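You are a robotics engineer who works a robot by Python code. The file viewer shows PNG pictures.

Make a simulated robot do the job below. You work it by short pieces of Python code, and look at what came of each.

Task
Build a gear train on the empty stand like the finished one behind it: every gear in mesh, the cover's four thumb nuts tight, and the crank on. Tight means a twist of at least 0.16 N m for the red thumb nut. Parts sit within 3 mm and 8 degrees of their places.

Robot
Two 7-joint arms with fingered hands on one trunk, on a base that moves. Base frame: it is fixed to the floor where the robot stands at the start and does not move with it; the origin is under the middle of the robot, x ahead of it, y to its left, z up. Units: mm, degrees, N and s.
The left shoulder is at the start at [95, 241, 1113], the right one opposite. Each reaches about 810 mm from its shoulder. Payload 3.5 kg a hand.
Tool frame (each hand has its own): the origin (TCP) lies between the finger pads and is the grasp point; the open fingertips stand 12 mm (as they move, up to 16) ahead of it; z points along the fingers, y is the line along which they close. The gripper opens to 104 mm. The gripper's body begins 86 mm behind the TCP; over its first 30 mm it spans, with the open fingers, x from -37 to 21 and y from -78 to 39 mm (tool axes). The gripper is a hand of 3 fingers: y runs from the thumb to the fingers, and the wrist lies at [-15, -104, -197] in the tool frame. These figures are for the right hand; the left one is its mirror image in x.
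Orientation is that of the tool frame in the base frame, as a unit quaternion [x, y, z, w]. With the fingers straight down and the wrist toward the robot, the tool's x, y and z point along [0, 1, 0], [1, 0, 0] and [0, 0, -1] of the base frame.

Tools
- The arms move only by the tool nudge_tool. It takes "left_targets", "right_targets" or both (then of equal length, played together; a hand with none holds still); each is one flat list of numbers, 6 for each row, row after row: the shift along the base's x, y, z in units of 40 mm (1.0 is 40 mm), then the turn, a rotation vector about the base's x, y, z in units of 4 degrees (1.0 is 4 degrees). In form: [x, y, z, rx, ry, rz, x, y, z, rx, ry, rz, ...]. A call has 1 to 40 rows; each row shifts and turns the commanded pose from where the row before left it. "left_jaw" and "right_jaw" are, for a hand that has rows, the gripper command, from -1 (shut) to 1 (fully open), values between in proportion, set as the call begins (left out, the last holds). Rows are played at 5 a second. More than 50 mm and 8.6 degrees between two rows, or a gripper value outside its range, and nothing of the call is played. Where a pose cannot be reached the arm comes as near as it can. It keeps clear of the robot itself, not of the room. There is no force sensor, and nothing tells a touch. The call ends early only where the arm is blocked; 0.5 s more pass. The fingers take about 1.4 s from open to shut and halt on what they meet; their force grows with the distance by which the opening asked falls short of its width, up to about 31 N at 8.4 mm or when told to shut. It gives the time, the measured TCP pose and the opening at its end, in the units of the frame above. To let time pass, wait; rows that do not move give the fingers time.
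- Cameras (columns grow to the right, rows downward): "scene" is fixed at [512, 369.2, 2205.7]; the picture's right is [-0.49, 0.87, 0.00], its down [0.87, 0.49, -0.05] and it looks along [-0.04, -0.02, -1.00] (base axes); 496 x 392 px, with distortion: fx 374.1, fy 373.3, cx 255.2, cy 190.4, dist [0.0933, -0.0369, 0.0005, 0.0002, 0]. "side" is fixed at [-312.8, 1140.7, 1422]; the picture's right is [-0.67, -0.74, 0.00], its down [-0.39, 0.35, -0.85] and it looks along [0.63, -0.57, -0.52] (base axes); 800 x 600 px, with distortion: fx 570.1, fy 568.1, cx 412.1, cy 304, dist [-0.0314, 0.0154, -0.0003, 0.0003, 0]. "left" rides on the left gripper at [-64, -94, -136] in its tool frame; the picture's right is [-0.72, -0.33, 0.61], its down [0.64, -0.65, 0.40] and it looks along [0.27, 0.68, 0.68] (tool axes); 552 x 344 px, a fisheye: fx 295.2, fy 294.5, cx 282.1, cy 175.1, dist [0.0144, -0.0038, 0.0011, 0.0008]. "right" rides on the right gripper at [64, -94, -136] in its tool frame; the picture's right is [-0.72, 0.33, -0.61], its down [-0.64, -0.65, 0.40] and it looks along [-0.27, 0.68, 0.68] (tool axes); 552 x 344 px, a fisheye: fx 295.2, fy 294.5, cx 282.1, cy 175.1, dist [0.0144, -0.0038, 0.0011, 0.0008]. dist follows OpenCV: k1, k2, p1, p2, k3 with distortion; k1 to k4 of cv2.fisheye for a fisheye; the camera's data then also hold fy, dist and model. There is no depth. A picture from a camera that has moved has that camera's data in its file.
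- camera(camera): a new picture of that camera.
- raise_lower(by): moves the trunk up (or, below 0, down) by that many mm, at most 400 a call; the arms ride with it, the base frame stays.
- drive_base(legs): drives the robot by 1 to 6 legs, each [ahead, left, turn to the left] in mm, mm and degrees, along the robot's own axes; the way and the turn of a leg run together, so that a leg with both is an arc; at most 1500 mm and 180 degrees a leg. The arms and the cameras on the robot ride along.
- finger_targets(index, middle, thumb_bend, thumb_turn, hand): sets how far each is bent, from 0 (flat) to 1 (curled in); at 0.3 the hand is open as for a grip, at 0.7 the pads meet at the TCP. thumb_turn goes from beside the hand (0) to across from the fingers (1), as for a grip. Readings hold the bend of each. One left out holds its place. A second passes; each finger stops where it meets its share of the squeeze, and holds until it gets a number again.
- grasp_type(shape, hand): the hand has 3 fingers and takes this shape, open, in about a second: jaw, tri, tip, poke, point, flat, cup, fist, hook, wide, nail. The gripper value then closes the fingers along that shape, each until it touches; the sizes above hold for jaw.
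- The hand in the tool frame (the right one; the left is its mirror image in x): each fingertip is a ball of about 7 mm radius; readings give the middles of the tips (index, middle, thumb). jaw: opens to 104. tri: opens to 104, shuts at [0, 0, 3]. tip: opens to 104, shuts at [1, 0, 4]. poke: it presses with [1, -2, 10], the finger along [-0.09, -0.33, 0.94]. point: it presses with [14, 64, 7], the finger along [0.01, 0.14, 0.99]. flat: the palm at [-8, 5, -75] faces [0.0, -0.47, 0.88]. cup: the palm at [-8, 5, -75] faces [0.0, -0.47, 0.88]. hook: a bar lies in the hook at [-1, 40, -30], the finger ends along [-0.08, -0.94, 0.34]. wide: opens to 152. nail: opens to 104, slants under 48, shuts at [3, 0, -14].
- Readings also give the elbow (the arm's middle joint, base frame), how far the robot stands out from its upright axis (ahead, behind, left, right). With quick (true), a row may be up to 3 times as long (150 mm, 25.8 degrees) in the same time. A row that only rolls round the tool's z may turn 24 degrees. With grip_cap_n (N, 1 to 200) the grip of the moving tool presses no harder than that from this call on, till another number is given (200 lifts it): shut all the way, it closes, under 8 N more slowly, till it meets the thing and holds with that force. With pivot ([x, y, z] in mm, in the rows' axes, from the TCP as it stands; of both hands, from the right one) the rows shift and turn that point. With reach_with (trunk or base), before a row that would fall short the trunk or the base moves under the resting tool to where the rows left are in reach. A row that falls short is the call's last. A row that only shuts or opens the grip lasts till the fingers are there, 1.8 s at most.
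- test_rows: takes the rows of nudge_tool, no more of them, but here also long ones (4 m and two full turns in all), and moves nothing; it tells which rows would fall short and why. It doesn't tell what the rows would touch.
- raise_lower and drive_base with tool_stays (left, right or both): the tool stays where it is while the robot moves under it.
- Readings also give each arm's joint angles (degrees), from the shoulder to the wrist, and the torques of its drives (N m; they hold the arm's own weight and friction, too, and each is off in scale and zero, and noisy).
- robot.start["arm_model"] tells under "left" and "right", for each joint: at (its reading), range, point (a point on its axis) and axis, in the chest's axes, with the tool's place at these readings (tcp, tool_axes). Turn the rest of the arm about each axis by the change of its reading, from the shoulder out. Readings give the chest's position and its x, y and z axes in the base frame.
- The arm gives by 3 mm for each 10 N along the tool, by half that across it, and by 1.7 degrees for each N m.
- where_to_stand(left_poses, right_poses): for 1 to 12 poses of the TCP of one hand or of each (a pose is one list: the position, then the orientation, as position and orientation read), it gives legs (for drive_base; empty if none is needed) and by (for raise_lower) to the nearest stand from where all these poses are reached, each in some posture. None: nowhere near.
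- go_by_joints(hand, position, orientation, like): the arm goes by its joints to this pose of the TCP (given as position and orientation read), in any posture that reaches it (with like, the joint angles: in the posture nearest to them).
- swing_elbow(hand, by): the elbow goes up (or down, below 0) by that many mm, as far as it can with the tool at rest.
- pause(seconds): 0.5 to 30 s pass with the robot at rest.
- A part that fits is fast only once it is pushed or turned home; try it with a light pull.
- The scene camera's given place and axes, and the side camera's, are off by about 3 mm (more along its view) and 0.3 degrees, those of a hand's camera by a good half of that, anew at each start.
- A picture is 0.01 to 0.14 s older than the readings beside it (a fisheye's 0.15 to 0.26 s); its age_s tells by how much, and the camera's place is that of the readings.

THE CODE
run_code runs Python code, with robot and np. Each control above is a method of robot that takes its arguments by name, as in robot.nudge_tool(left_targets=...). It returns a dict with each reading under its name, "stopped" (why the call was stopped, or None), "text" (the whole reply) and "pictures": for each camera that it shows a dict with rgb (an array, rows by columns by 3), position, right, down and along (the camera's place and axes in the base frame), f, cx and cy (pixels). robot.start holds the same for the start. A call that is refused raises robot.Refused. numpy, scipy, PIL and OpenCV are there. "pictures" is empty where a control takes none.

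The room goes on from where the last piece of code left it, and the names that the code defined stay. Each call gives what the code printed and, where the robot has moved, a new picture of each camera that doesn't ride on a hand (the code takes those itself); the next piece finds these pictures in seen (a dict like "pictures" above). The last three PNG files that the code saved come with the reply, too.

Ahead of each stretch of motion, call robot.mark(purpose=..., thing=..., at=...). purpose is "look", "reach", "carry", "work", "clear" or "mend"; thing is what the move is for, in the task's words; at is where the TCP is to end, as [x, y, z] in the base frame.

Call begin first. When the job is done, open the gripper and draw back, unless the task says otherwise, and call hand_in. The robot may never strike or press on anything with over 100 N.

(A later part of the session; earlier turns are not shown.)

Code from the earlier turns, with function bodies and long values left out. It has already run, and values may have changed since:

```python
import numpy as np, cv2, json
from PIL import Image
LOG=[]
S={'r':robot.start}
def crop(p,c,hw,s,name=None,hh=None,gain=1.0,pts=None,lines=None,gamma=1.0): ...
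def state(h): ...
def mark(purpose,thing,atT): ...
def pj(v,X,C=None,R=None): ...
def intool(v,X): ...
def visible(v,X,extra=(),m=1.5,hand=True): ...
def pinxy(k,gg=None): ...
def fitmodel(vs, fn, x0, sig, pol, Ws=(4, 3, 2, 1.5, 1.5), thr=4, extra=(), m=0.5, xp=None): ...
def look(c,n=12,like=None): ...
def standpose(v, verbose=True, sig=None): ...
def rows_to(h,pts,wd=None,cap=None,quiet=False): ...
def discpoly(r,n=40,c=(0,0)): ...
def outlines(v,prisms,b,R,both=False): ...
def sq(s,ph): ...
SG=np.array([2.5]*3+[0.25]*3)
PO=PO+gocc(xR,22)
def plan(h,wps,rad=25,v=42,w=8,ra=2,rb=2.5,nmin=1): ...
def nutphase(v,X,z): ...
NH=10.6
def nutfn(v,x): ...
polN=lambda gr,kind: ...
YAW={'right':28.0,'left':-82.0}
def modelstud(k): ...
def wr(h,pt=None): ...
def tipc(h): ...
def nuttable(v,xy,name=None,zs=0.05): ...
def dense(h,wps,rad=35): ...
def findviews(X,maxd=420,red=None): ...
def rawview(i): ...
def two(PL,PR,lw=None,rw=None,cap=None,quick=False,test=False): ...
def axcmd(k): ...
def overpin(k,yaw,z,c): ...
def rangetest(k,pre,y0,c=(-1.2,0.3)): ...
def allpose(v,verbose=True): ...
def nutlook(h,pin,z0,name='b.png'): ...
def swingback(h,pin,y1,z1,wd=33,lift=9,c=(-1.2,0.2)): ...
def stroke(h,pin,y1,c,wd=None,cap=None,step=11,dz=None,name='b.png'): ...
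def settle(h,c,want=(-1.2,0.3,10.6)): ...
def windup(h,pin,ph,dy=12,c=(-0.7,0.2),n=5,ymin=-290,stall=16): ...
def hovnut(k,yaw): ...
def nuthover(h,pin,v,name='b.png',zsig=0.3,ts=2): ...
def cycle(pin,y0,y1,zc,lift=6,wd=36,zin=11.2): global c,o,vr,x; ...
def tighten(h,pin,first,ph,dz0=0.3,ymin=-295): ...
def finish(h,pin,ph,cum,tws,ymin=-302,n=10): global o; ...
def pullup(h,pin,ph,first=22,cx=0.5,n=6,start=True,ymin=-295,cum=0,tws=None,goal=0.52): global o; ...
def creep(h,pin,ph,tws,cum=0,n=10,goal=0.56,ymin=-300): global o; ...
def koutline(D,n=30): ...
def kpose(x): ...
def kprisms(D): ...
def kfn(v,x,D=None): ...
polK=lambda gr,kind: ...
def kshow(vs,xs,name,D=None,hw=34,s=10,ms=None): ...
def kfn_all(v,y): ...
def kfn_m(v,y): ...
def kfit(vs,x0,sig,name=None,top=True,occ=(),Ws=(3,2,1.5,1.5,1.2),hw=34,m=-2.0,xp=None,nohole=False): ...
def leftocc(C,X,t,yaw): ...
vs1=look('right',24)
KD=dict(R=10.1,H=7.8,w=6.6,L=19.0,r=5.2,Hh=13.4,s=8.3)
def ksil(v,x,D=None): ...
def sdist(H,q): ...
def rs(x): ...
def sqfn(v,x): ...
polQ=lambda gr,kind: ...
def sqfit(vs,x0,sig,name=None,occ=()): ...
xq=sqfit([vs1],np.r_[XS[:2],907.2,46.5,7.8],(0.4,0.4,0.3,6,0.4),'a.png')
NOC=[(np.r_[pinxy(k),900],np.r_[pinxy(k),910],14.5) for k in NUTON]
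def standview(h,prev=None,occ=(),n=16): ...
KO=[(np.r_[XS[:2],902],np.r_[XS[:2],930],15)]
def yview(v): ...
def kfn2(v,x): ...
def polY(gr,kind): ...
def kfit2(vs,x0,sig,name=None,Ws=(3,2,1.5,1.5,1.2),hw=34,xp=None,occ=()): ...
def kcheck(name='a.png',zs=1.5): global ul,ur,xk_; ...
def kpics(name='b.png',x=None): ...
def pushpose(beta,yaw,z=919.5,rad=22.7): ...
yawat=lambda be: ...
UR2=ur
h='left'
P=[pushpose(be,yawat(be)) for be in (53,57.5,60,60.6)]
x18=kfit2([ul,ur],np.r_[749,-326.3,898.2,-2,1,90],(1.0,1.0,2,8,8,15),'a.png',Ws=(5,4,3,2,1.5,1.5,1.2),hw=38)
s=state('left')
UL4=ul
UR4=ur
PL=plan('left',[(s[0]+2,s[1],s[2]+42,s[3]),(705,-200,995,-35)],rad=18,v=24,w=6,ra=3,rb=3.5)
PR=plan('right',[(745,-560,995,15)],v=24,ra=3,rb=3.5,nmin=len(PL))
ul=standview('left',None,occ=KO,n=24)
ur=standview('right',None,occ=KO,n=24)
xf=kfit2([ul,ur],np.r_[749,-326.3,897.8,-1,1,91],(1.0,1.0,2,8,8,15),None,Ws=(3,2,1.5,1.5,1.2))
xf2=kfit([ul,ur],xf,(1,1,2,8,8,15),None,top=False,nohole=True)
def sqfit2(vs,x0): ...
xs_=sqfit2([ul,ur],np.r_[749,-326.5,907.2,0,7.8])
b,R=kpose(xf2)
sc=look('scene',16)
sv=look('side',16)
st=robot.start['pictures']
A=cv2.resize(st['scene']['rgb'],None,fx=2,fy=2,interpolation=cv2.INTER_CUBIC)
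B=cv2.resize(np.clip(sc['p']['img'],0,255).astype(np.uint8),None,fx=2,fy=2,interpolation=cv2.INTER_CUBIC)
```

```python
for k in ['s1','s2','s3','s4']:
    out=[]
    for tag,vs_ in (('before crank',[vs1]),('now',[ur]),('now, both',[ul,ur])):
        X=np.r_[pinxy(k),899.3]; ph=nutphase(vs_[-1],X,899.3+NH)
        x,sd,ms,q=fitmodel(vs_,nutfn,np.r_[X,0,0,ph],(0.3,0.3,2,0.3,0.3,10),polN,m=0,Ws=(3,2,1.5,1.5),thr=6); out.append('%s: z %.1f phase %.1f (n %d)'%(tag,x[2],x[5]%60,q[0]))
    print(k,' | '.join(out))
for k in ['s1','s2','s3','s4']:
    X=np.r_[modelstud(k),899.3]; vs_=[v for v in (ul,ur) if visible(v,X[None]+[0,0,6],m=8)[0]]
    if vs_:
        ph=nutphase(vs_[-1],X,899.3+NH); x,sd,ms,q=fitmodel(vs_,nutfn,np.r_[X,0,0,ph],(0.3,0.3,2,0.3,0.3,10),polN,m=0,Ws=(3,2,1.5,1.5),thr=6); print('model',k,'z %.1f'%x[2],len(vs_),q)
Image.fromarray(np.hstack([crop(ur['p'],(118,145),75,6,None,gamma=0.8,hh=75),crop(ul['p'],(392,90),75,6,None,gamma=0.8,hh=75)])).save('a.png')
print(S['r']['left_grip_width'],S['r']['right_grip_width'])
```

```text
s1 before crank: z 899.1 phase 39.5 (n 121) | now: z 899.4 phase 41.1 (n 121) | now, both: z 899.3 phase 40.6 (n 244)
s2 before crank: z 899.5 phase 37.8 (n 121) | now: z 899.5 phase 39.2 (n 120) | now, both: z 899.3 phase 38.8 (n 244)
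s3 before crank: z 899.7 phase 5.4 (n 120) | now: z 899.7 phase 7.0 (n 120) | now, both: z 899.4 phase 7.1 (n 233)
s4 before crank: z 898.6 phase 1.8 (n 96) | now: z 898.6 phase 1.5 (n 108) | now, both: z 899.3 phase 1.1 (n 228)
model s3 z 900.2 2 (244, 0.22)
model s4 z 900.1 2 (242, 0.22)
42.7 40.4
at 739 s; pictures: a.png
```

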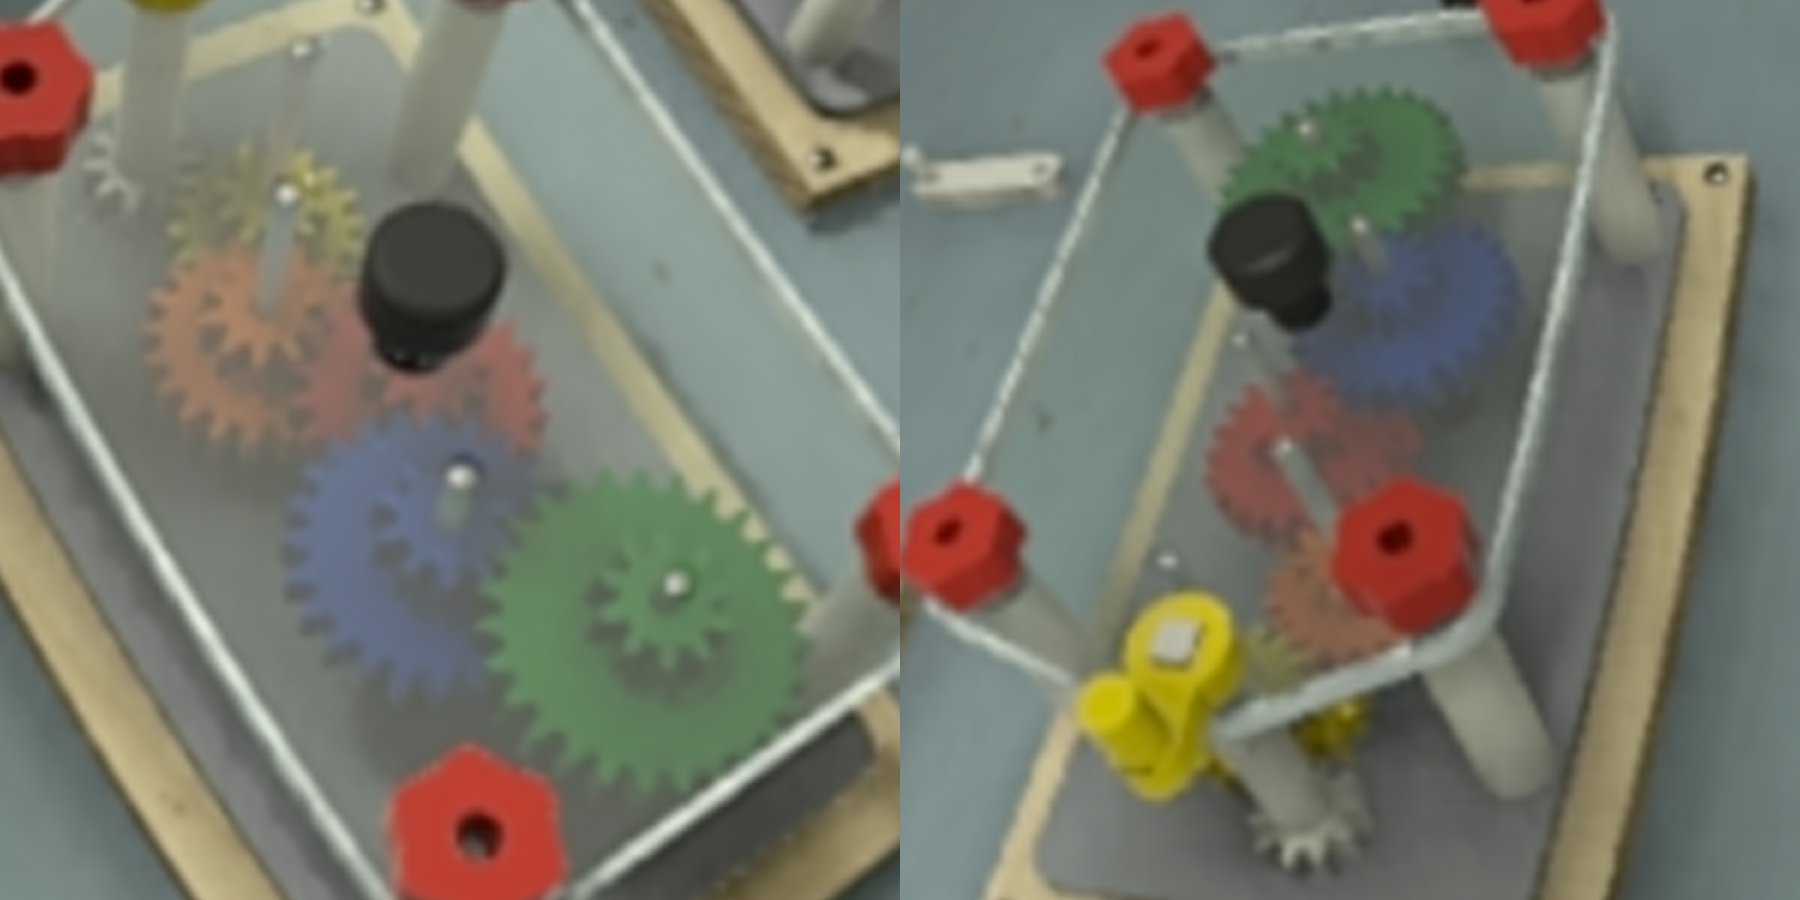

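```python
import io,contextlib,warnings
warnings.filterwarnings('ignore')
rows=[]
for p in LOG:
    if p['cam'] not in ('left','right') or p['id']<335: continue
    t=p['r'].get('time',0)
    try:
        u=rawview(p['id']); u['occ']=list(PO)+NOC
        if np.linalg.norm(u['C']-np.r_[760,-410,900])>330: continue
        with contextlib.redirect_stdout(io.StringIO()): standpose(u,sig=SG,verbose=False)
    except Exception as e: continue
    o_={}
    for k in ['s3','s1','s2','s4']:
        X=np.r_[pinxy(k),899.3]; ring_=X+np.c_[discpoly(12,8),np.full(8,NH)]
        if not visible(u,ring_,m=2).all() or np.linalg.norm(u['C']-X)>270: continue
        c=pj(u,X+[0,0,NH-2]+[7,0,0])[0]; px=u['p']['img'][int(round(c[1])),int(round(c[0]))]
        if not px[0]>1.8*px[1]: continue
        try:
            ph=nutphase(u,X,899.3+NH); x,sd,ms,q=fitmodel([u],nutfn,np.r_[X,0,0,ph],(0.5,0.5,2,0.3,0.3,10),polN,m=0,Ws=(3,2,1.5),thr=6)
            if q[0]>70 and x[2]<900.6: o_[k]=round(float(x[5]%60),1)
        except Exception as e: pass
    if o_: print(p['id'],p['cam'][0],t,np.round(u['C']).astype(int),o_)
```

```text
359 r 487.0 [ 789 -262 1045] {'s3': 5.5}
360 r 488.5 [ 819 -305 1045] {'s3': 4.6}
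361 r 489.5 [ 825 -325 1045] {'s3': 3.7}
362 r 490.7 [ 827 -348 1044] {'s3': 3.9}
363 r 491.9 [ 826 -366 1044] {'s3': 4.5}
372 r 507.0 [ 687 -365 1058] {'s1': 38.0}
373 r 508.3 [ 687 -367 1044] {'s1': 37.7}
374 r 509.6 [ 686 -366 1043] {'s1': 38.1}
375 r 509.6 [ 686 -366 1043] {'s1': 38.1}
376 r 516.6 [ 710 -408 1046] {'s1': 37.7}
377 r 522.7 [ 691 -364 1047] {'s1': 37.9}
378 r 530.3 [ 707 -408 1047] {'s1': 37.8}
379 r 536.6 [ 692 -365 1047] {'s1': 38.0}
380 r 545.1 [ 707 -408 1046] {'s1': 37.7}
381 r 551.3 [ 692 -364 1048] {'s1': 37.8}
382 r 559.9 [ 707 -410 1043] {'s1': 37.6}
383 r 566.6 [ 691 -357 1045] {'s1': 37.8}
385 r 572.4 [ 904 -291 1045] {'s3': 4.1}
386 r 572.4 [ 904 -291 1045] {'s3': 4.8}
387 r 573.8 [ 920 -341 1045] {'s3': 3.3}
388 r 575.4 [ 910 -392 1044] {'s3': 4.4}
389 r 577.0 [ 908 -391 1045] {'s3': 4.5}
390 r 580.3 [ 864 -443 1044] {'s3': 5.9, 's1': 38.8}
391 r 581.9 [ 820 -458 1044] {'s1': 39.2}
392 r 583.5 [ 775 -457 1044] {'s1': 39.5}
393 r 584.9 [ 733 -435 1044] {'s1': 38.7}
394 r 586.0 [ 713 -416 1044] {'s1': 39.0}
395 r 587.3 [ 697 -392 1044] {'s1': 39.1}
396 r 591.4 [ 918 -336 1045] {'s3': 4.2}
397 r 593.6 [ 915 -378 1044] {'s3': 4.4}
398 r 595.0 [ 906 -394 1045] {'s3': 5.5}
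399 r 597.0 [ 894 -416 1045] {'s3': 5.6}
400 r 598.7 [ 894 -416 1052] {'s3': 5.5}
401 r 599.7 [ 894 -417 1045] {'s3': 5.6}
402 r 600.7 [ 895 -414 1045] {'s3': 5.6}
403 r 602.3 [ 865 -441 1045] {'s3': 5.6, 's1': 38.6}
404 r 603.4 [ 848 -450 1045] {'s1': 39.0}
405 r 604.5 [ 829 -457 1043] {'s1': 39.4}
409 r 617.1 [ 601 -479 1062] {'s1': 39.3}
410 r 617.1 [ 601 -479 1062] {'s1': 39.3}
411 r 618.2 [ 600 -481 1051] {'s1': 39.9}
412 r 619.0 [ 600 -480 1048] {'s1': 39.6}
413 r 626.0 [ 609 -527 1046] {'s1': 40.1}
414 r 626.0 [ 608 -527 1046] {'s1': 39.9}
415 r 626.0 [ 609 -527 1046] {'s1': 40.0}
416 r 631.9 [ 601 -479 1046] {'s1': 40.0}
417 r 639.7 [ 609 -527 1046] {'s1': 39.8}
418 r 645.8 [ 600 -483 1046] {'s1': 39.6}
419 r 653.6 [ 609 -527 1046] {'s1': 39.2}
420 r 659.5 [ 601 -483 1046] {'s1': 40.2}
421 r 667.5 [ 608 -526 1045] {'s1': 40.4}
422 r 673.4 [ 600 -476 1045] {'s1': 39.7}
423 r 678.3 [ 721 -368 1044] {'s3': 5.7}
424 r 679.9 [ 781 -390 1044] {'s3': 5.2}
425 r 681.8 [ 823 -442 1044] {'s3': 6.0}
427 r 686.3 [ 802 -410 1045] {'s3': 6.1}
428 r 690.0 [ 830 -474 1042] {'s3': 5.6}
429 r 691.1 [ 830 -493 1043] {'s3': 5.6}
436 r 699.1 [ 664 -476 1081] {'s1': 39.6, 's2': 37.8, 's4': 1.8}
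449 l 715.5 [ 642 -278 1075] {'s1': 38.9}
450 r 715.5 [ 665 -476 1081] {'s1': 39.4, 's2': 39.2, 's4': 1.7}
451 l 716.6 [ 640 -279 1065] {'s1': 39.7}
452 r 716.6 [ 665 -476 1081] {'s1': 39.4, 's2': 38.7, 's4': 1.7}
453 l 717.3 [ 641 -279 1063] {'s1': 39.5}
454 r 717.3 [ 665 -476 1081] {'s1': 39.6, 's2': 38.0, 's4': 1.7}
455 l 718.6 [ 642 -280 1058] {'s1': 38.9, 's4': 0.2}
456 r 718.6 [ 665 -476 1081] {'s1': 39.4, 's2': 38.1, 's4': 1.8}
457 l 720.1 [ 637 -278 1048] {'s1': 39.7, 's4': 0.7}
458 r 720.1 [ 665 -476 1081] {'s1': 39.6, 's2': 37.4, 's4': 1.8}
459 l 720.1 [ 637 -278 1048] {'s1': 39.8, 's4': 0.4}
460 l 722.5 [ 646 -281 1060] {'s1': 39.3, 's4': 59.9}
461 r 722.5 [ 665 -476 1081] {'s1': 39.6, 's2': 39.4, 's4': 1.8}
462 l 726.3 [ 650 -271 1061] {'s1': 39.4}
463 r 726.3 [ 665 -476 1081] {'s1': 39.7, 's2': 38.0, 's4': 1.7}
464 l 727.2 [ 649 -271 1061] {'s1': 39.1}
465 r 727.2 [ 665 -476 1081] {'s1': 39.5, 's4': 2.0}
466 l 728.3 [ 650 -271 1055] {'s1': 39.5}
467 r 728.3 [ 665 -476 1081] {'s1': 39.5, 's4': 1.8}
468 l 729.4 [ 650 -272 1055] {'s1': 39.5}
469 r 729.4 [ 664 -476 1081] {'s1': 39.7, 's4': 1.7}
470 l 732.0 [ 636 -337 1054] {'s1': 39.6, 's4': 1.8}
471 r 732.0 [ 664 -476 1082] {'s1': 41.4, 's2': 40.6, 's4': 1.9}
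472 l 733.8 [ 643 -367 1058] {'s3': 8.6, 's1': 40.3, 's4': 1.8}
473 r 733.8 [ 664 -476 1081] {'s1': 42.3, 's2': 40.4, 's4': 1.9}
474 l 734.9 [ 649 -385 1058] {'s3': 7.5, 's1': 39.9, 's2': 37.9}
475 r 734.9 [ 664 -476 1081] {'s3': 5.6, 's1': 42.8, 's2': 40.6, 's4': 1.8}
476 l 735.9 [ 656 -397 1056] {'s3': 7.5, 's1': 39.2, 's2': 37.0}
477 r 735.9 [ 665 -476 1081] {'s1': 42.8, 's2': 40.1, 's4': 2.0}
479 r 738.8 [ 640 -521 1136] {'s4': 1.5}
at 739 s; pictures: none, as the robot has not moved
```

Request:
hand_in()

```text
Handed in.
```

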